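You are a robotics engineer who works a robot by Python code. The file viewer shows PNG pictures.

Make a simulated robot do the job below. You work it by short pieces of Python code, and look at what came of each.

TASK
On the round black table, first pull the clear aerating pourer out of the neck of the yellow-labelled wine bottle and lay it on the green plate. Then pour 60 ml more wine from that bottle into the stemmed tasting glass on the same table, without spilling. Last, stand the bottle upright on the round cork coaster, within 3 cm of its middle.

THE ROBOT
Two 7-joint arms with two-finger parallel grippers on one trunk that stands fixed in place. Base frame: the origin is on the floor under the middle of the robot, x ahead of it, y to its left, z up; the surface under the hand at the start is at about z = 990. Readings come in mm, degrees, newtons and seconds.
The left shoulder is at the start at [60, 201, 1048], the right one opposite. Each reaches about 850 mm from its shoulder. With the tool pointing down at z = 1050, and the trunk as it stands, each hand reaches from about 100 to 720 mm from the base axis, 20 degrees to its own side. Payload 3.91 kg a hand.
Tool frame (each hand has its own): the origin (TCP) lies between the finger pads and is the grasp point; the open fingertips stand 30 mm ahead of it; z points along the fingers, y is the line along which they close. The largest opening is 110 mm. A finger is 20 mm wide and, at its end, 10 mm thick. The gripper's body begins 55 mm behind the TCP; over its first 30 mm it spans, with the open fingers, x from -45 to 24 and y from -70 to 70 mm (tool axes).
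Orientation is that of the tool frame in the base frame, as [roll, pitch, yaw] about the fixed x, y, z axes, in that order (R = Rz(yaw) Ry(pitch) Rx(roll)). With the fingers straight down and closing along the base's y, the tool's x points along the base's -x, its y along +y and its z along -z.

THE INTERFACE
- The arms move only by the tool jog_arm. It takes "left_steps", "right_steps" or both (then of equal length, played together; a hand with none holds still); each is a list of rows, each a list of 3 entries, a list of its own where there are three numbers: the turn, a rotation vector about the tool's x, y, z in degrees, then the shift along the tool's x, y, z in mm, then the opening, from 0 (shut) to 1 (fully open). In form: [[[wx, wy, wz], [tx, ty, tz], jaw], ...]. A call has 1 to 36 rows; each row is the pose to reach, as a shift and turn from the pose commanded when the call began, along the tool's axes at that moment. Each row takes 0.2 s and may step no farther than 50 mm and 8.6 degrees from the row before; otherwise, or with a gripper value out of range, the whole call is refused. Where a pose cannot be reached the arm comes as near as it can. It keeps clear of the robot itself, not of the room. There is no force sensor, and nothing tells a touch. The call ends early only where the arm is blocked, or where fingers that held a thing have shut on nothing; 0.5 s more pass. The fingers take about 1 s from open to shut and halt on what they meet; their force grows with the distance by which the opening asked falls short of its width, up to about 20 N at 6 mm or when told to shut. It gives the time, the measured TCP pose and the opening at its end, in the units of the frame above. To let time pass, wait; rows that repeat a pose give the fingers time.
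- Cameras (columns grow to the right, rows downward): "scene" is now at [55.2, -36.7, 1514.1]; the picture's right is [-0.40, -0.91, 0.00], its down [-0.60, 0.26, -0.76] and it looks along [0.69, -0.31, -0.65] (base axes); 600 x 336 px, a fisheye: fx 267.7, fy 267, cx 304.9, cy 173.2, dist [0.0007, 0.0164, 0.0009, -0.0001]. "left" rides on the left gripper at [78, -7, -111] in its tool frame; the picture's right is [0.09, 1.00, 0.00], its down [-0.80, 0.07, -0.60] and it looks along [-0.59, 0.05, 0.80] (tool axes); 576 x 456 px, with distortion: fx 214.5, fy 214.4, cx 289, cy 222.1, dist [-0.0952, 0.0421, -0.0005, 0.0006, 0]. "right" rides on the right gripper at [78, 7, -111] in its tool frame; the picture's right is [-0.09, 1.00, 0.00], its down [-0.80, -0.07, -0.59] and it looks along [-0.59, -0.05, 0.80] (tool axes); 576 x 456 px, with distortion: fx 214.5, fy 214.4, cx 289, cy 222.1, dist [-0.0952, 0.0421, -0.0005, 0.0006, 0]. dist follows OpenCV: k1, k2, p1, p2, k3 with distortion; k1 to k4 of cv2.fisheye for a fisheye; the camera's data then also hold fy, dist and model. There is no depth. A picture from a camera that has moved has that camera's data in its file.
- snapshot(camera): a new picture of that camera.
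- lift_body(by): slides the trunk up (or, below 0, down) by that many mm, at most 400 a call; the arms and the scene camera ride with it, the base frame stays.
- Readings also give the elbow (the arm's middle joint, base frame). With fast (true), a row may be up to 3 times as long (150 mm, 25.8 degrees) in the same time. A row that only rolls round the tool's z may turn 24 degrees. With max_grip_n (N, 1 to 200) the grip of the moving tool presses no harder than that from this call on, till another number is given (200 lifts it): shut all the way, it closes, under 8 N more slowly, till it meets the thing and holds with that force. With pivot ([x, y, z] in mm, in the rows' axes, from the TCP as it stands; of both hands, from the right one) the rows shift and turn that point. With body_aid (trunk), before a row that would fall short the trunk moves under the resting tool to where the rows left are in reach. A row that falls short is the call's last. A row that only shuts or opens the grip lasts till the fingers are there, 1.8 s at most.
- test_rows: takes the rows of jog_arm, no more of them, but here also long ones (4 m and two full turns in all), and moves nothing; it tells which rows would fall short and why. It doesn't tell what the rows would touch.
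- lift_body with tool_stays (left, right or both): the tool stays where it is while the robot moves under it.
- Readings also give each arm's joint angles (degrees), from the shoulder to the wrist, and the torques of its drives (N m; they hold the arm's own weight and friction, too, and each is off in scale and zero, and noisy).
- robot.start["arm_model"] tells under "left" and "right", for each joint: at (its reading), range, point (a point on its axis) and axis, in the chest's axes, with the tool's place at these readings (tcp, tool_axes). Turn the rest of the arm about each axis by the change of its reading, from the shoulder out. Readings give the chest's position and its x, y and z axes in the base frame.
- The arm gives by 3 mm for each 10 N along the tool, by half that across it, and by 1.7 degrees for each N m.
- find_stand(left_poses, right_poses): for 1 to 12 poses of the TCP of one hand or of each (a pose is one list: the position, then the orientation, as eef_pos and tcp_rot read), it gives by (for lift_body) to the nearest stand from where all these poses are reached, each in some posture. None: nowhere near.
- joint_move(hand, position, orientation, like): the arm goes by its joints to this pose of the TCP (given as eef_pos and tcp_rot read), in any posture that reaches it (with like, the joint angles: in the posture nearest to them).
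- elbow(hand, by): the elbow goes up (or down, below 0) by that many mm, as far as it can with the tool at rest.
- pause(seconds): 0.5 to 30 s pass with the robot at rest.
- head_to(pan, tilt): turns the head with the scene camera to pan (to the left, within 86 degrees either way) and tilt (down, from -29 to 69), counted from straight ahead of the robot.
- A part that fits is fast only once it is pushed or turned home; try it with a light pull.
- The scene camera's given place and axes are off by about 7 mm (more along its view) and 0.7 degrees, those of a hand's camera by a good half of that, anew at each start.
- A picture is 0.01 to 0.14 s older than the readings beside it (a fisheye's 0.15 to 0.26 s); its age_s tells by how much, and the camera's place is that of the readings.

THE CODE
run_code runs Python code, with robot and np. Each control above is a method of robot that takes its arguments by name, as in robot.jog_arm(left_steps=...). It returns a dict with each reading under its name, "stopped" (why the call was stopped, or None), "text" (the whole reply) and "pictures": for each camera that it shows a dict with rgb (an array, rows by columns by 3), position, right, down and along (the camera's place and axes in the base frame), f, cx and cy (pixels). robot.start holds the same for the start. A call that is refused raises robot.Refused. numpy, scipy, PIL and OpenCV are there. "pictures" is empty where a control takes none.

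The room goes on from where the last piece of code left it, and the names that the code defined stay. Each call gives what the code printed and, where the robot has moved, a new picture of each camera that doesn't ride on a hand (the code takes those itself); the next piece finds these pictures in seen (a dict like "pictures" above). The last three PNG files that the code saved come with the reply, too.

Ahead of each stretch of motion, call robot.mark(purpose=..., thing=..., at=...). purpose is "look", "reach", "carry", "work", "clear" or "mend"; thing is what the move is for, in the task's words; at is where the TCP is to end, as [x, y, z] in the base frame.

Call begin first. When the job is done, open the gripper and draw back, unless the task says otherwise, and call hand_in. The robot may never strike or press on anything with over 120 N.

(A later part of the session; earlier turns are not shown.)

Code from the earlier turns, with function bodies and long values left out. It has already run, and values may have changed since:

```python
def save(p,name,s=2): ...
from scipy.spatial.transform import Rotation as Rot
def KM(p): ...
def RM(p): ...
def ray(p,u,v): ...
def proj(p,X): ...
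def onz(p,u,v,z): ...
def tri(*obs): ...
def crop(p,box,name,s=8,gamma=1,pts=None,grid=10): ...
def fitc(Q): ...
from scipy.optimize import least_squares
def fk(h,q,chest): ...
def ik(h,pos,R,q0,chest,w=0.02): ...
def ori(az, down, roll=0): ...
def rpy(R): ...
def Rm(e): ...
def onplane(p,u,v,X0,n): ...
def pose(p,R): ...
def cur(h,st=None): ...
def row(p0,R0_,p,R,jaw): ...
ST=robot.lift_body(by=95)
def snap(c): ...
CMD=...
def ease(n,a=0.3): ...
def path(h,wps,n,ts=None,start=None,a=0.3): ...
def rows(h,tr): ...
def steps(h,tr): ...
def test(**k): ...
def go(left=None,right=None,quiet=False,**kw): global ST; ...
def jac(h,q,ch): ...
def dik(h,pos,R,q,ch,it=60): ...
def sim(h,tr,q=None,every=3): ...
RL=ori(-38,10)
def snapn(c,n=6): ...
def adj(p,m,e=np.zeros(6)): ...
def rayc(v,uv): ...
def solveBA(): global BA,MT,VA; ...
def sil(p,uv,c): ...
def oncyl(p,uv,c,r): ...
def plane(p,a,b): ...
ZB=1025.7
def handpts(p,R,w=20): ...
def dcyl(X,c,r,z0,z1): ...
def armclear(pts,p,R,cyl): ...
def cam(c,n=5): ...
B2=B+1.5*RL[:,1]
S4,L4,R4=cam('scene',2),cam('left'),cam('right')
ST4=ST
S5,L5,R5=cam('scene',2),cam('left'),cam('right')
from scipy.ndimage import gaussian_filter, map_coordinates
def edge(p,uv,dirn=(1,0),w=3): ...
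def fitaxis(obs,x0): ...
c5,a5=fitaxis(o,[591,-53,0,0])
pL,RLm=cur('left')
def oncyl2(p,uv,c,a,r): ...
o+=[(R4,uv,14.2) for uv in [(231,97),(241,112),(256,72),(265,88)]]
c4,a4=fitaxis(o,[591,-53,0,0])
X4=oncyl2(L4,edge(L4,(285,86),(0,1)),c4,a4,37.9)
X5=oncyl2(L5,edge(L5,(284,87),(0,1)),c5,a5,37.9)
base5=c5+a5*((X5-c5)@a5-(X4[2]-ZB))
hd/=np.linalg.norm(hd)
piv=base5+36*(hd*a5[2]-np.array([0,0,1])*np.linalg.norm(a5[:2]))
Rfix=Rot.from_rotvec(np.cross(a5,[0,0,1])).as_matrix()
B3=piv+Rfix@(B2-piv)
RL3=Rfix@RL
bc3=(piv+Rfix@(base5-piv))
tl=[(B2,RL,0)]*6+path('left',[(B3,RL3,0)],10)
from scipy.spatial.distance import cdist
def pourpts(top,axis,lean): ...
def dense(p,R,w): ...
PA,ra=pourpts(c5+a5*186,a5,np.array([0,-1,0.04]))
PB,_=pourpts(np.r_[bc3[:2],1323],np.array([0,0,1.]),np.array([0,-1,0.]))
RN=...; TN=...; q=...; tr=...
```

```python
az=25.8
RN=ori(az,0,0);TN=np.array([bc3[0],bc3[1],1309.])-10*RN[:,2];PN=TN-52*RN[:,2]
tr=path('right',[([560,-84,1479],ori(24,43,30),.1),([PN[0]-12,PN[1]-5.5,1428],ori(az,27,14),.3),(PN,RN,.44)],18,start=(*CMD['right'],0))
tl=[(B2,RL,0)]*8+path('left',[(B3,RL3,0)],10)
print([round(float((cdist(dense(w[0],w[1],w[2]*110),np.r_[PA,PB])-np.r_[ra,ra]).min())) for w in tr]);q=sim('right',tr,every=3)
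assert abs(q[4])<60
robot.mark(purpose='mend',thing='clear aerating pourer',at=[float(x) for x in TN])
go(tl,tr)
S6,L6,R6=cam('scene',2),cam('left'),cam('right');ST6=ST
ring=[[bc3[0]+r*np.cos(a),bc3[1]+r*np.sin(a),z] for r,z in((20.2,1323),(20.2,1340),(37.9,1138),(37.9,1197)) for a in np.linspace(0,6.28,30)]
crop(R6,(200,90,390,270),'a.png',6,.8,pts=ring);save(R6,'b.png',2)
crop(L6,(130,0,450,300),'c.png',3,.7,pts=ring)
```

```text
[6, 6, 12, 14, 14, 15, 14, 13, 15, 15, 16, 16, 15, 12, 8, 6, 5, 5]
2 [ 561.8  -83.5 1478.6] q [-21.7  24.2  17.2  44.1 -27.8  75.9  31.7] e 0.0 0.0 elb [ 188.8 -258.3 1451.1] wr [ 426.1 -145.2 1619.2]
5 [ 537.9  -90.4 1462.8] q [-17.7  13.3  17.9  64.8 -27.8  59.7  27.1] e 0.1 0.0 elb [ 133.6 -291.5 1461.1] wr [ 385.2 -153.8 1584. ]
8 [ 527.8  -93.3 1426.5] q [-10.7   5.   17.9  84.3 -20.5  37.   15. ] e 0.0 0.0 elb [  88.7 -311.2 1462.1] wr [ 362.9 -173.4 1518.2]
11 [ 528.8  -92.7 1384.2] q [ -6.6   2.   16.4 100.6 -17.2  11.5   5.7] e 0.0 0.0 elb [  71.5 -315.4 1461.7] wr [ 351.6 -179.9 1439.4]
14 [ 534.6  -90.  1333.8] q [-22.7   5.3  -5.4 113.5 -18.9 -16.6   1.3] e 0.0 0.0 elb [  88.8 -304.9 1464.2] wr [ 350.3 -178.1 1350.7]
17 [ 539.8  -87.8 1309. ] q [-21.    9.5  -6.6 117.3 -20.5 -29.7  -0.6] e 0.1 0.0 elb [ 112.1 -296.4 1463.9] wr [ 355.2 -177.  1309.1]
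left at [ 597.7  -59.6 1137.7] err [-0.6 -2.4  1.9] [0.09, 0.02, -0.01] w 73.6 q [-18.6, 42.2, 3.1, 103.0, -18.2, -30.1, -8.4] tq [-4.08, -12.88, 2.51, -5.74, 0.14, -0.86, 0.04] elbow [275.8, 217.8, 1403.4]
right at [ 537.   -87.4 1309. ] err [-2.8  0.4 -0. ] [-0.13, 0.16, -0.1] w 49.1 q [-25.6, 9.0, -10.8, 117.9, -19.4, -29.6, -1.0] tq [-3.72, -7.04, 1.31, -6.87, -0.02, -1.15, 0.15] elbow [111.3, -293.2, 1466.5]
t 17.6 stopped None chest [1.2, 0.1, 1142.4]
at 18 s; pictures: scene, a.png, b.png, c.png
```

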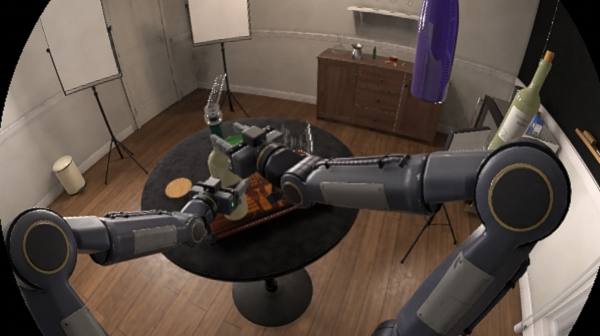

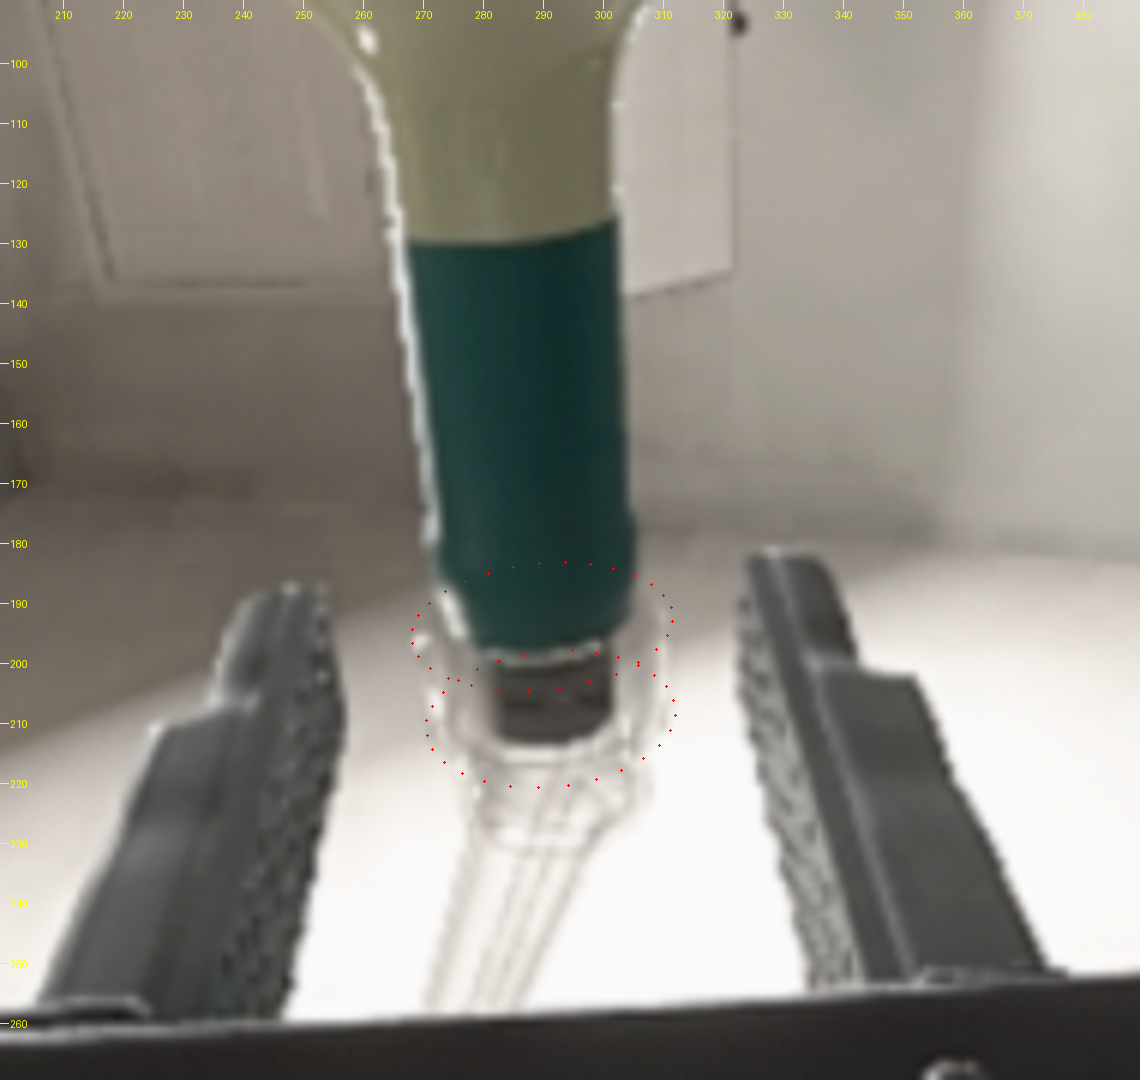

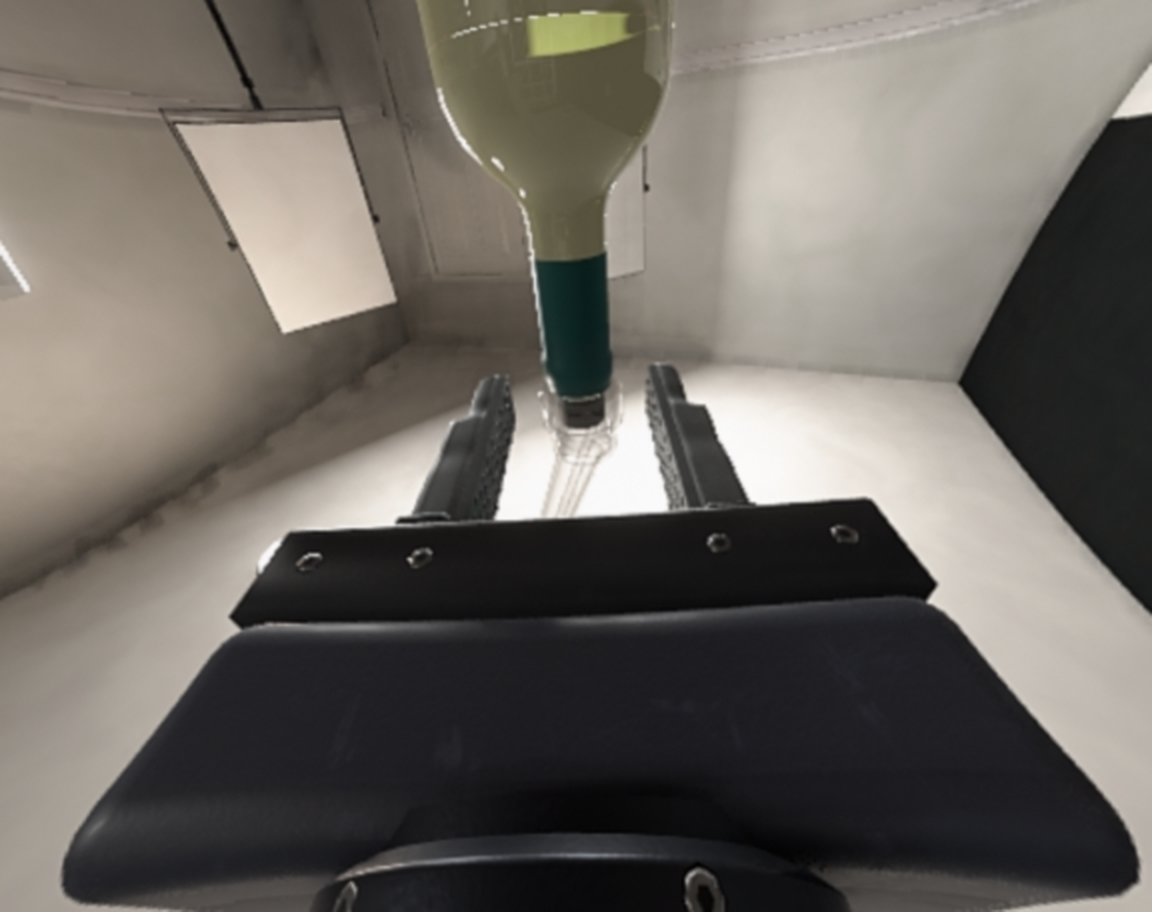

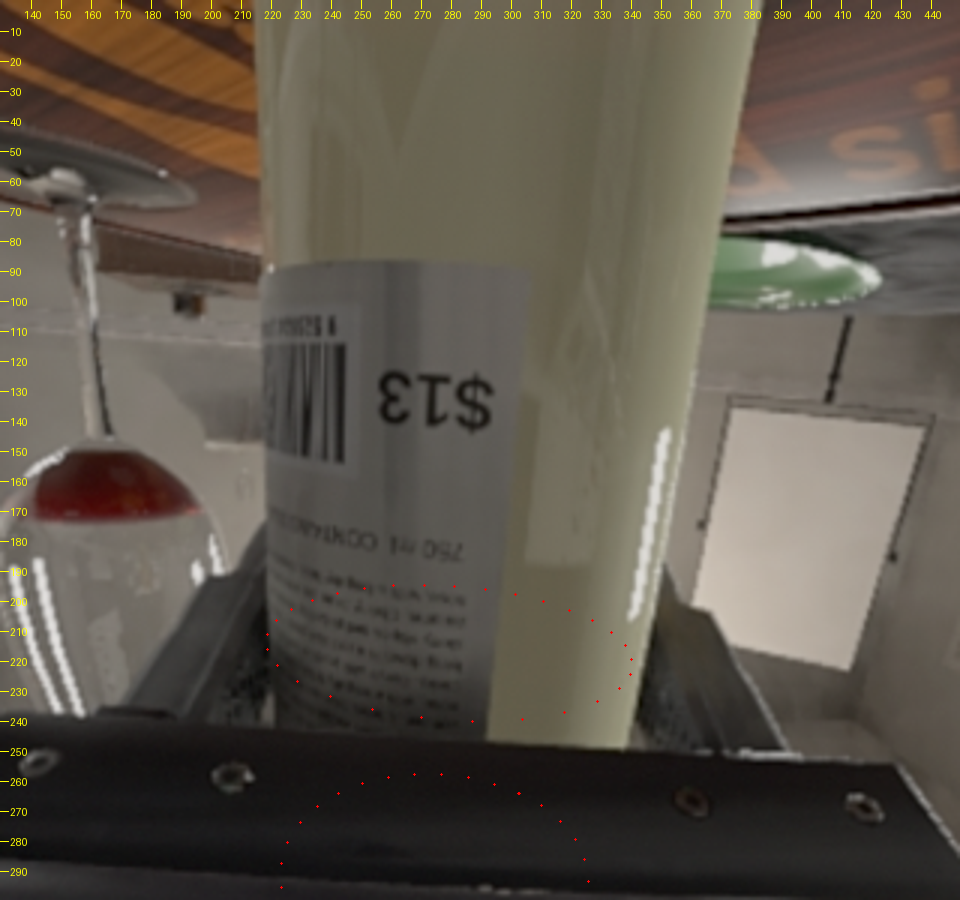

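```python
TN=np.array([bc3[0],bc3[1],1307.])-8*RN[:,2]-1.6*RN[:,1]
tr=path('right',[(TN,RN,.36)],6)+[(TN,RN,.282)]
go(right=tr)
L7,R7=cam('left'),cam('right');ST7=ST
crop(R7,(200,120,390,280),'a.png',6,.8,pts=ring)
```

```text
right at [ 587.7  -64.4 1306.2] err [-1.4  1.3 -0.8] [-0.4, -0.06, -0.1] w 31.4 q [-24.9, 18.0, -10.0, 108.1, -19.3, -29.1, 0.2] tq [-4.28, -9.65, 1.34, -7.42, 0.11, -1.27, 0.15] elbow [154.1, -267.9, 1459.1]
t 19.4 stopped None chest [1.4, 0.2, 1142.4]
at 19 s; pictures: scene, a.png
```

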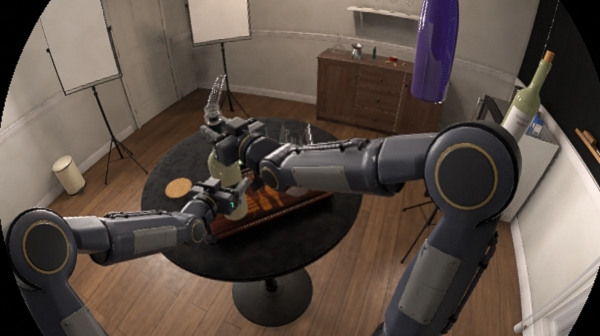

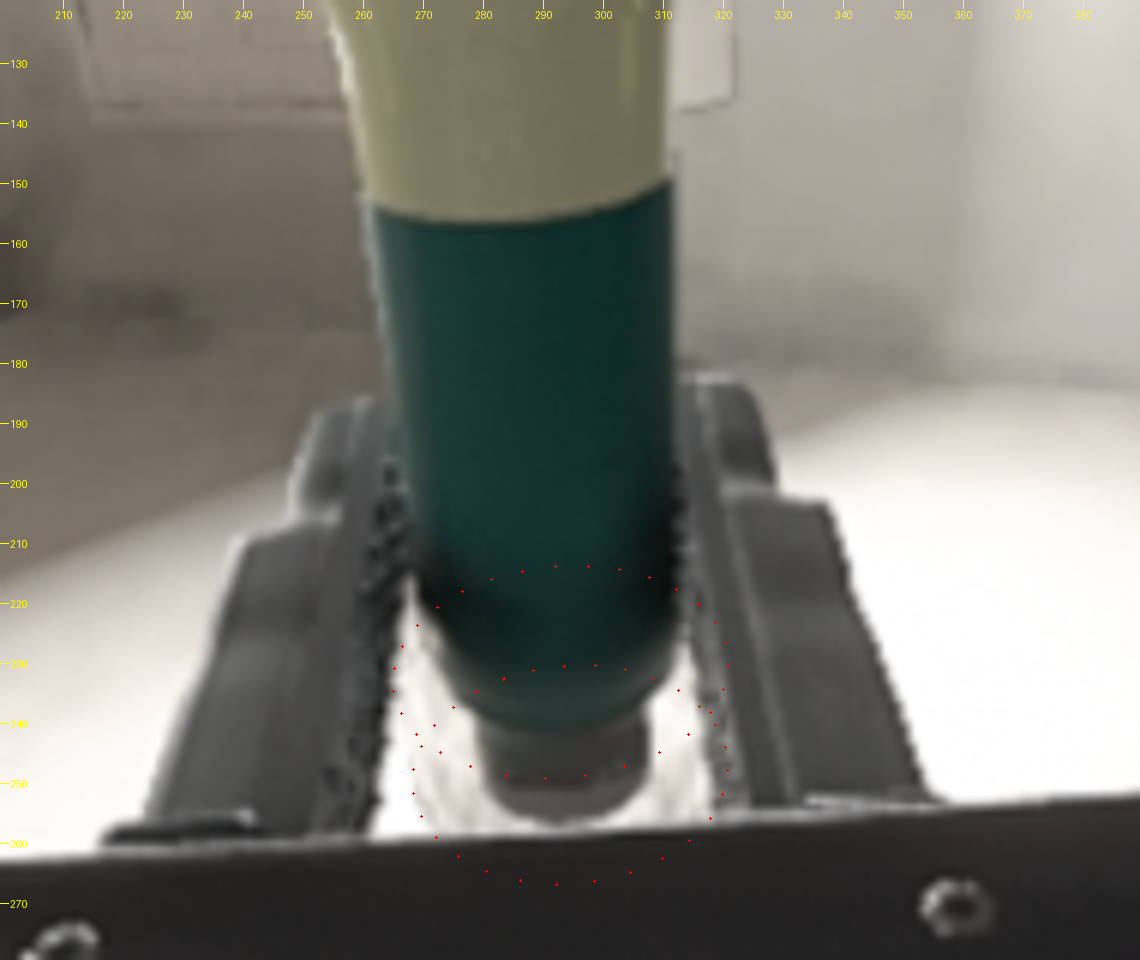

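```python
def wrench(h,st,st0):
    q=st[h+'_joint angles'];p,R,J,pts=jac(h,q,np.array(st['chest position']))
    dt=np.array(st[h+'_joint torques'])-np.array(st0[h+'_joint torques'])
    w=1/np.array([1,1,.7,.7,.15,.15,.15])
    return np.linalg.lstsq((J[:3].T/1000)*w[:,None],dt*w,rcond=None)[0]
robot.mark(purpose='work',thing='clear aerating pourer',at=[float(x) for x in TN+[0,0,15]])
go(right=[(TN+[0,0,z],RN,.282) for z in [2,4,6,7.5,9,10.5,12,13.5,15]])
print('F right',wrench('right',ST,ST7),'F left',wrench('left',ST,ST7),cur('left')[0],ST['left_joint torques'],ST7['left_joint torques'])
S8,L8,R8=cam('scene',2),cam('left'),cam('right');ST8=ST
crop(R8,(200,120,390,280),'a.png',6,.8,pts=ring)
crop(L8,(130,0,450,300),'b.png',3,.7)
crop(S8,(180,50,270,170),'c.png',9,.8)
```

```text
right at [ 589.7  -65.2 1315.5] err [ 0.6  0.5 -6.5] [-0.45, 0.4, -0.4] w 31.1 q [-25.5, 17.1, -9.8, 107.0, -18.9, -26.4, 0.0] tq [-7.92, -17.01, 3.48, -13.42, 0.08, -4.41, 0.1] elbow [149.5, -274.0, 1459.6]
t 21.4 stopped None chest [3.0, -0.6, 1143.1]
F right [-2.7 -0.3 15. ] F left [-0.3 -1.7 -0.5] [ 596.8  -58.6 1136.7] [-4.77, -12.02, 2.36, -4.79, 0.03, -0.49, 0.0] [-3.79, -13.26, 1.94, -5.45, 0.17, -0.53, 0.1]
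at 21 s; pictures: scene, a.png, b.png, c.png
```

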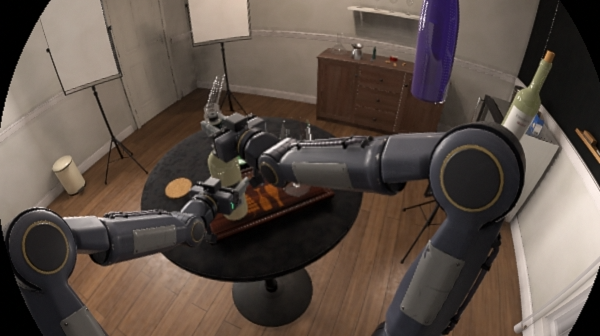

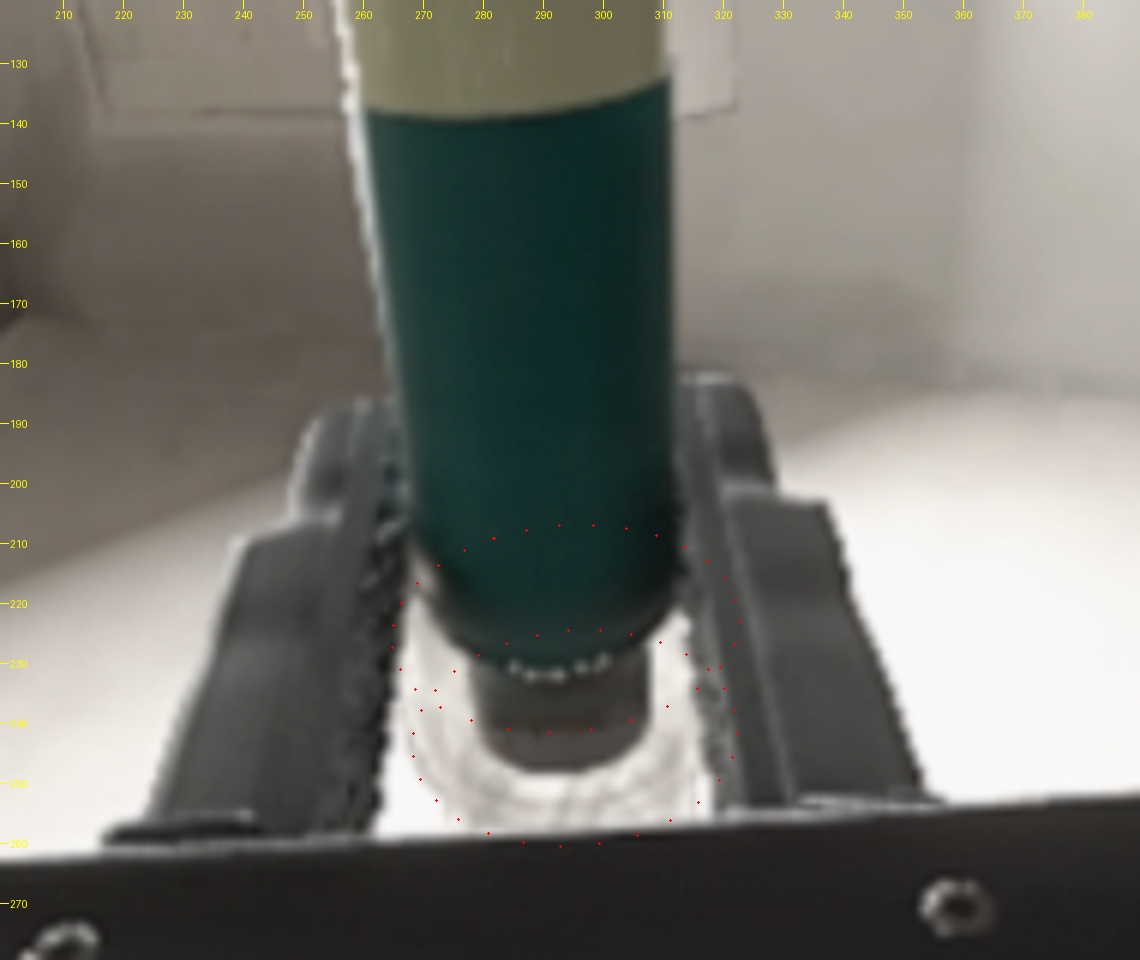

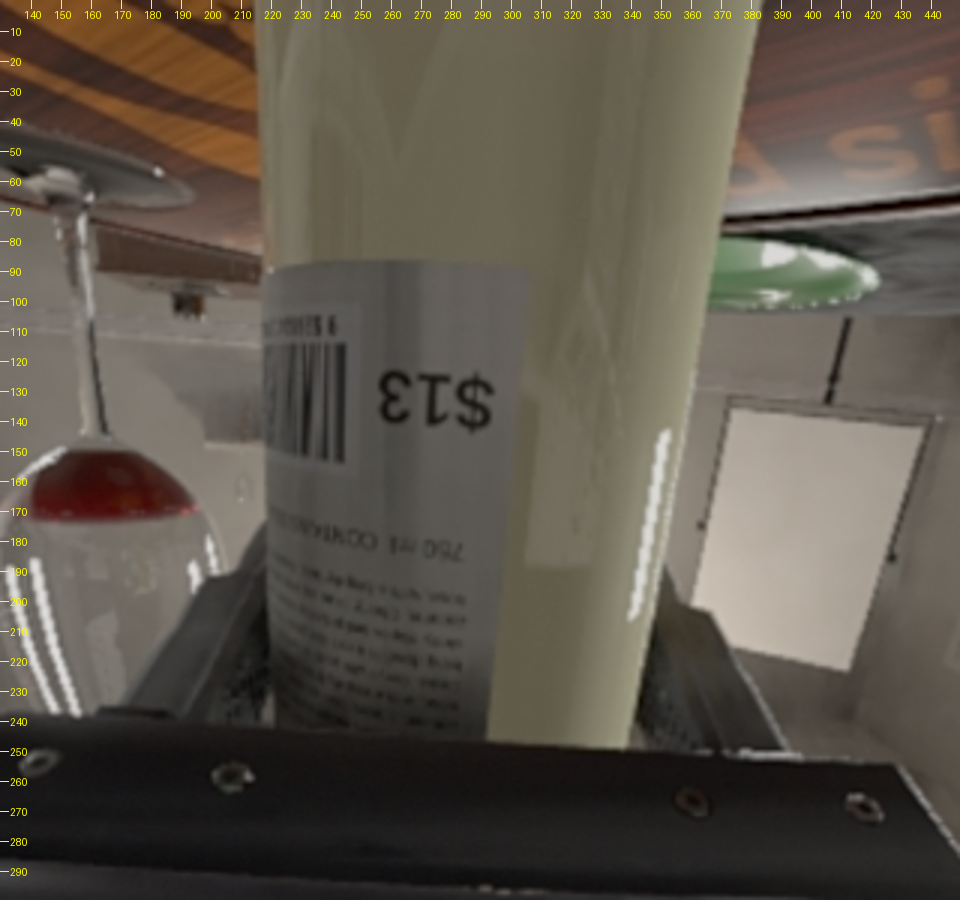

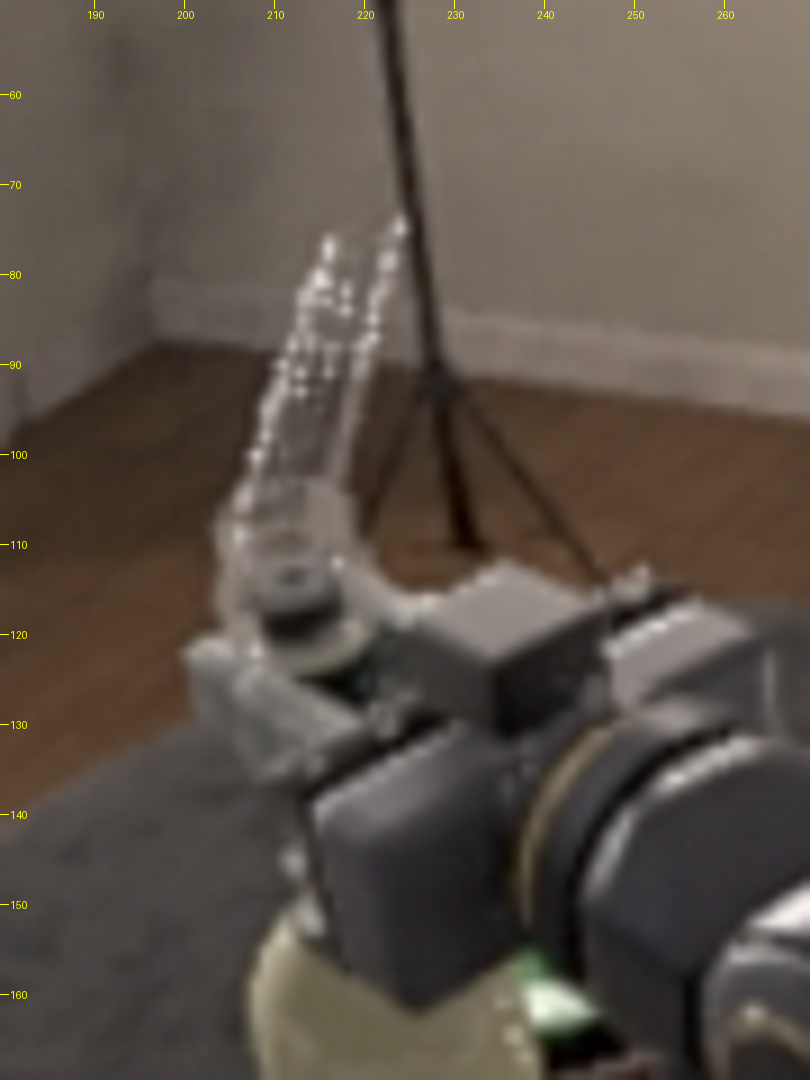

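```python
robot.mark(purpose='work',thing='clear aerating pourer',at=[float(x) for x in TN+[0,0,23]])
go(right=[(TN+[0,0,z],RN,.282) for z in [16.5,18,20,21.5,23]])
print('F right',wrench('right',ST,ST7),'F left',wrench('left',ST,ST7),cur('left')[0],ST['left_joint torques'])
S9,L9,R9=cam('scene',2),cam('left'),cam('right');ST9=ST
crop(R9,(200,100,390,280),'a.png',6,.8,pts=ring)
crop(L9,(130,0,450,300),'b.png',3,.7)
crop(S9,(180,50,270,170),'c.png',9,.8)
```

```text
right at [ 588.6  -65.8 1323.8] err [-0.5 -0.1 -6.2] [-0.53, 0.73, -0.1] w 31.1 q [-25.6, 16.5, -9.5, 106.4, -19.1, -24.9, 0.4] tq [-9.09, -22.18, 5.37, -18.71, 0.02, -7.2, 0.19] elbow [150.7, -273.9, 1463.4]
t 22.7 stopped None chest [3.0, -0.6, 1143.3]
F right [-2.   0.1 27.8] F left [ -1.7   0.6 -11.9] [ 599.   -60.2 1141.6] [-2.67, -6.66, -0.36, -0.27, 0.39, 1.92, 0.02]
at 23 s; pictures: scene, a.png, b.png, c.png
```

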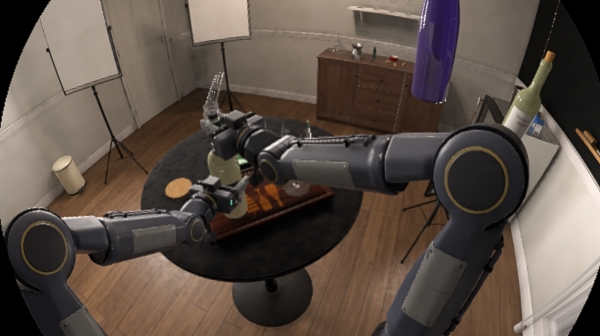

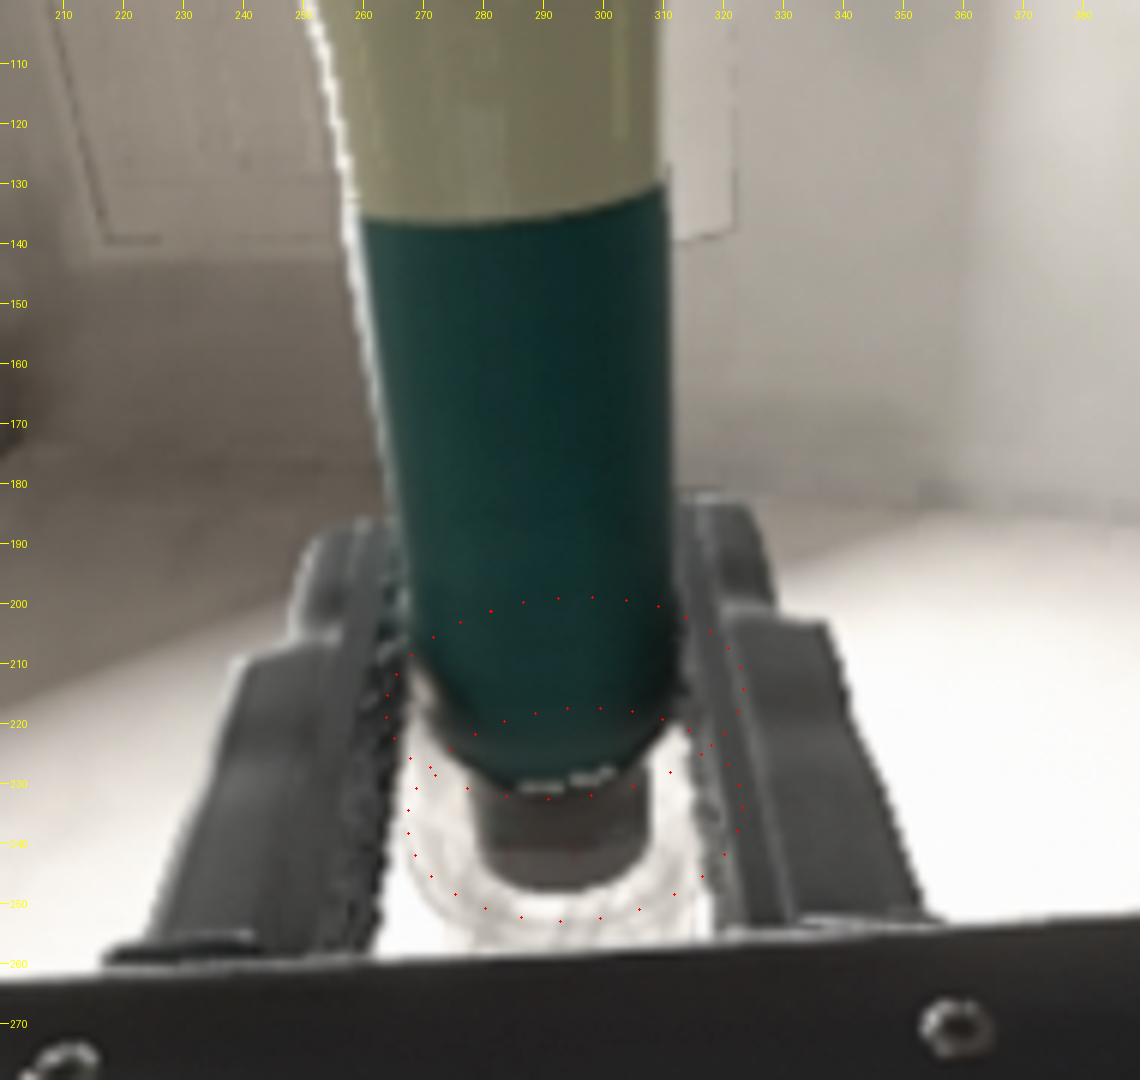

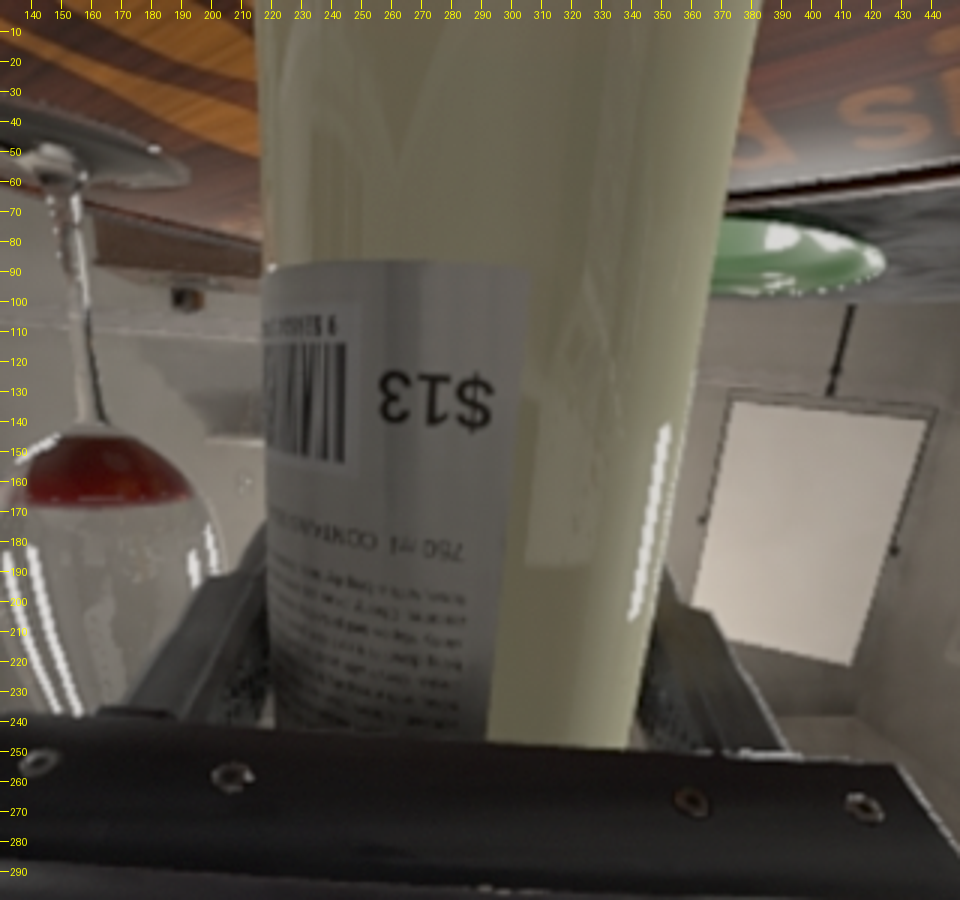

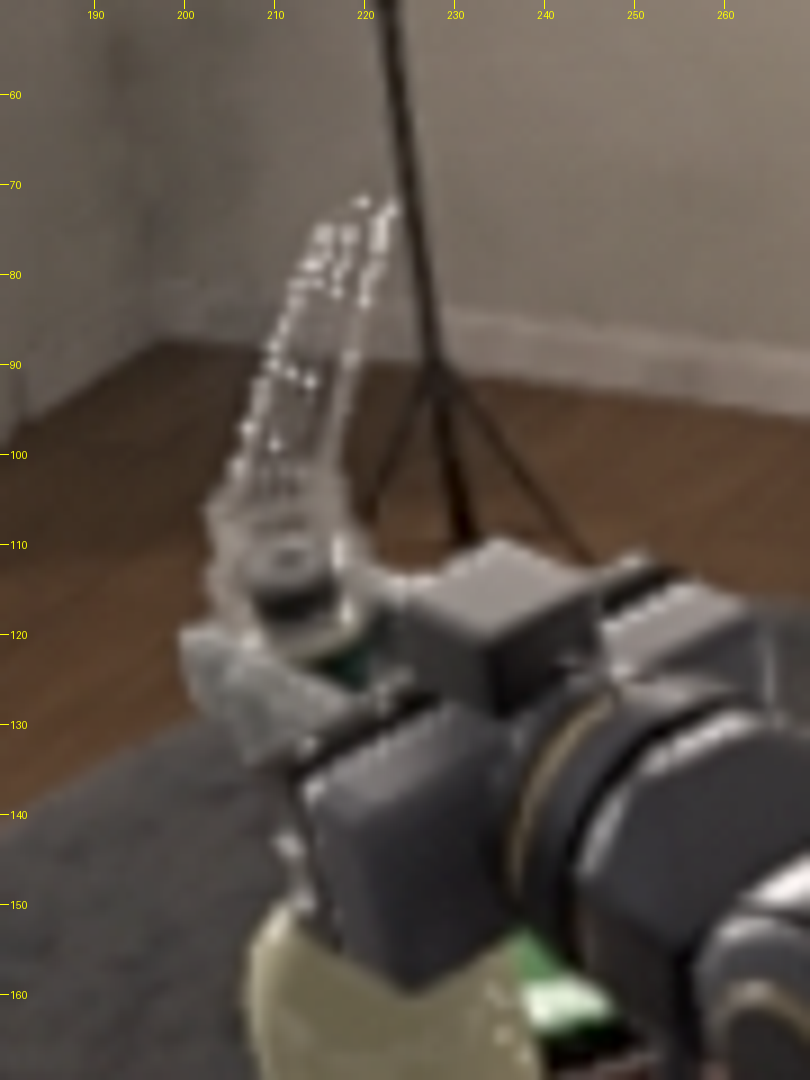

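```python
axN=TN+8*RN[:,2]
def tw(z,a,j=.282):
    Rz=Rot.from_euler('z',a,degrees=True).as_matrix();return (axN+Rz@(TN-axN)+[0,0,z],Rz@RN,j)
robot.mark(purpose='work',thing='clear aerating pourer',at=[float(x) for x in TN+[0,0,27]])
go(right=[tw(23+4*s,12*s) for s in ease(7)])
print('F right',wrench('right',ST,ST7),'F left',wrench('left',ST,ST7),cur('left')[0],ST['left_joint torques'])
S10,L10,R10=cam('scene',2),cam('left'),cam('right');ST10=ST
crop(R10,(200,100,390,280),'a.png',6,.8,pts=ring)
crop(L10,(130,0,450,300),'b.png',3,.7)
crop(S10,(180,50,270,170),'c.png',9,.8)
```

```text
right at [ 589.5  -68.9 1326. ] err [-0.5 -1.8 -8. ] [-0.24, 0.87, -0.7] w 31.1 q [-9.2, 16.7, 2.8, 102.4, -58.0, -26.8, 32.8] tq [-9.26, -25.4, 7.08, -19.26, 1.56, -6.63, 0.23] elbow [155.1, -296.7, 1452.1]
t 24.5 stopped None chest [3.1, -0.7, 1143.3]
F right [-5.4 -2.  29.7] F left [ -1.4   0.4 -14.3] [ 600.2  -60.  1143.2] [-0.81, -4.62, -0.44, 0.7, 0.34, 2.31, 0.12]
at 24 s; pictures: scene, a.png, b.png, c.png
```

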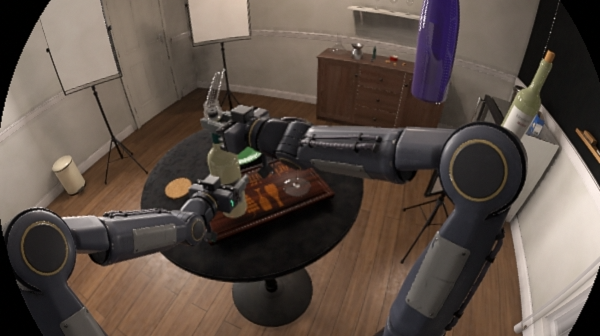

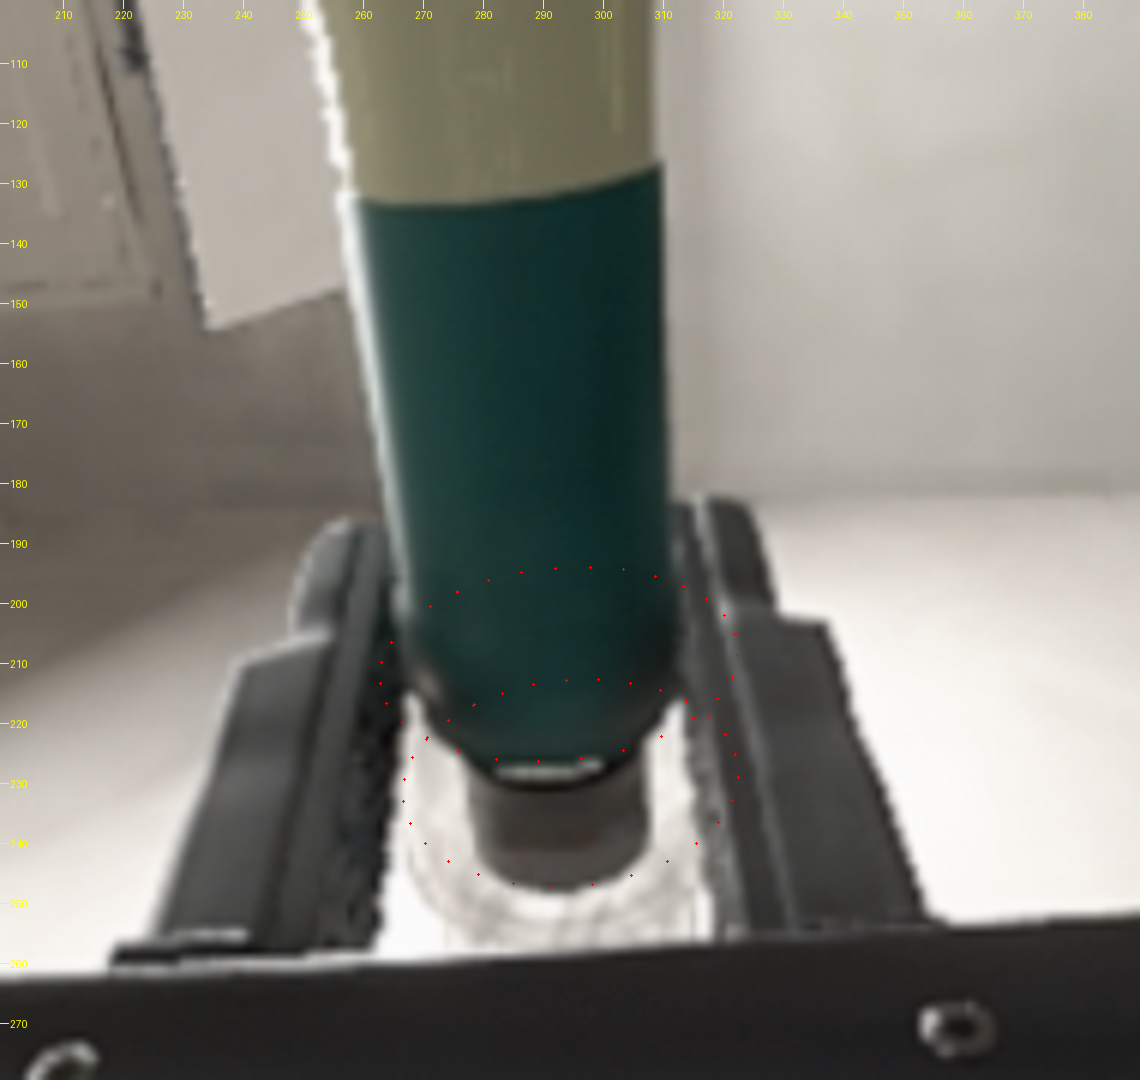

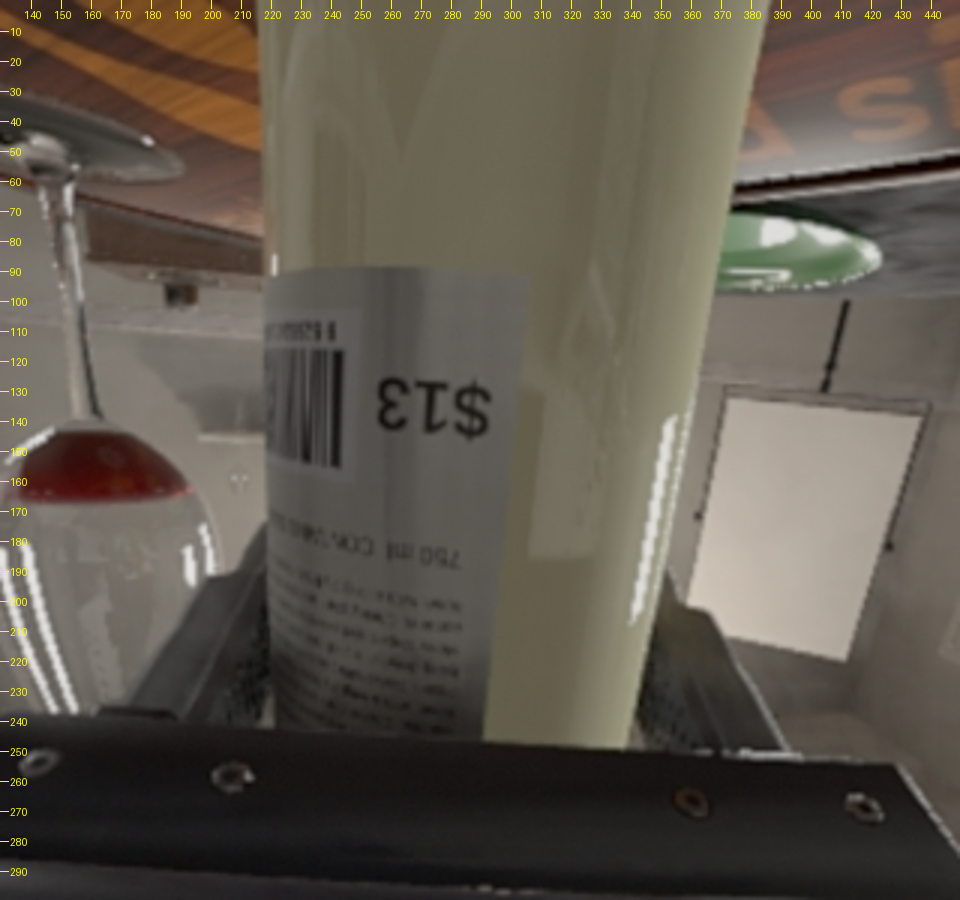

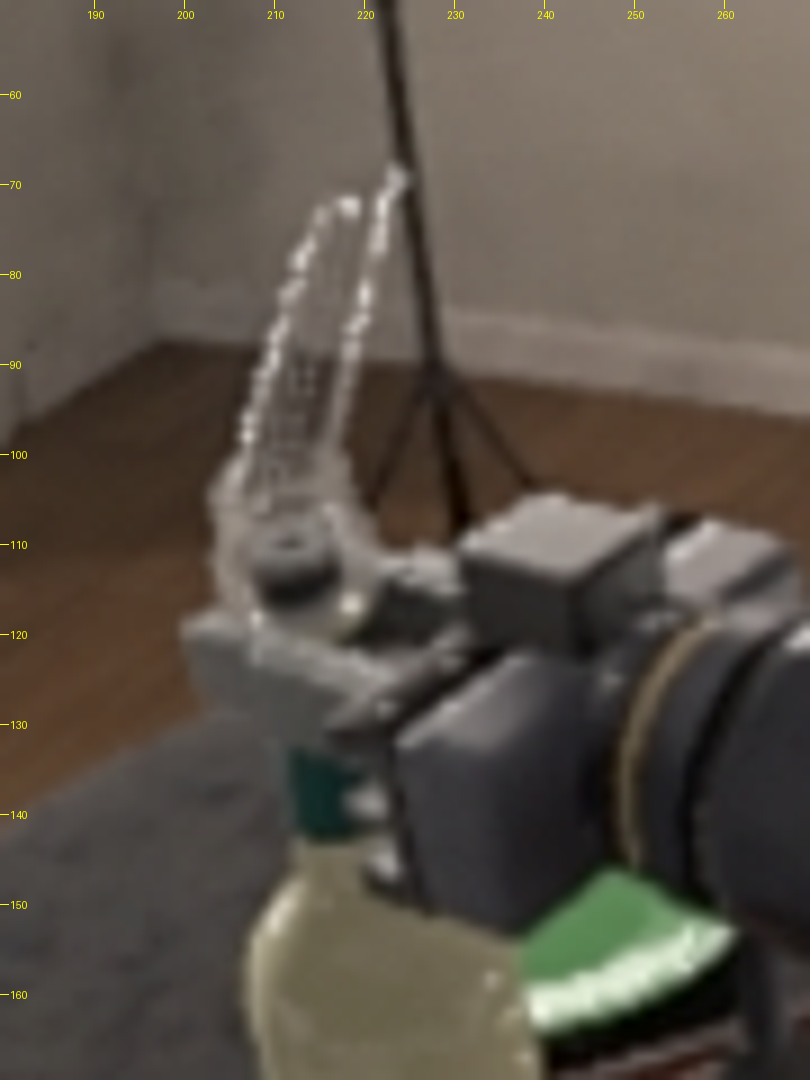

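```python
def state(tag=''):
    L_,R_=cam('left',3),cam('right',3)
    a=R_['rgb'][:,280:288].astype(float).mean(1);g=a[:,0];v=20+int(np.argmax(g[20:200]-g[22:202]))+1
    uv=edge(R_,(284,v),(0,1));p,R=cur('right');X=oncyl2(R_,uv,p+8*R[:,2],R[:,0],14.2)
    lab=edge(L_,(275,90),(0,1),w=12)
    print(tag,'foil below TCP',round((X-p)@R[:,0],1),'label v',lab[1].round(1),'FR',wrench('right',ST,ST7),'FL',wrench('left',ST,ST7),'Lpos',cur('left')[0])
    return L_,R_
for R_,st in((R7,ST7),(R8,ST8),(R9,ST9),(R10,ST10)):
    g=R_['rgb'][:,280:288,0].astype(float).mean(1);v=20+int(np.argmax(g[20:200]-g[22:202]))+1;p,R=cur('right',st)
    print((oncyl2(R_,edge(R_,(284,v),(0,1)),p+8*R[:,2],R[:,0],14.2)-p)@R[:,0])
robot.mark(purpose='work',thing='clear aerating pourer',at=[float(x) for x in TN+[0,0,32]])
go(right=[tw(27+5*s,12-16*s) for s in ease(7)])
L11,R11=state();S11=cam('scene',2);ST11=ST
crop(R11,(200,100,390,280),'a.png',6,.8)
crop(L11,(130,0,450,300),'b.png',3,.7)
crop(S11,(180,50,270,170),'c.png',9,.8)
```

```text
42.807125394149764
53.513413219364274
56.2405754007623
56.42672559778989
right at [ 589.   -65.4 1330.2] err [ 0.1 -0.2 -8.8] [-0.48, 1.21, 0.4] w 31.1 q [-31.0, 16.1, -13.1, 106.1, -7.0, -23.4, -9.1] tq [-11.02, -24.3, 5.29, -21.42, -0.42, -8.11, 0.21] elbow [139.2, -269.0, 1463.4]
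t 26.3 stopped None chest [3.0, -0.6, 1143.3]
 foil below TCP 59.4 label v 89.0 FR [-0.9  0.3 32.8] FL [ -2.8   0.6 -16.5] Lpos [ 598.9  -58.5 1144.5]
at 26 s; pictures: scene, a.png, b.png, c.png
```

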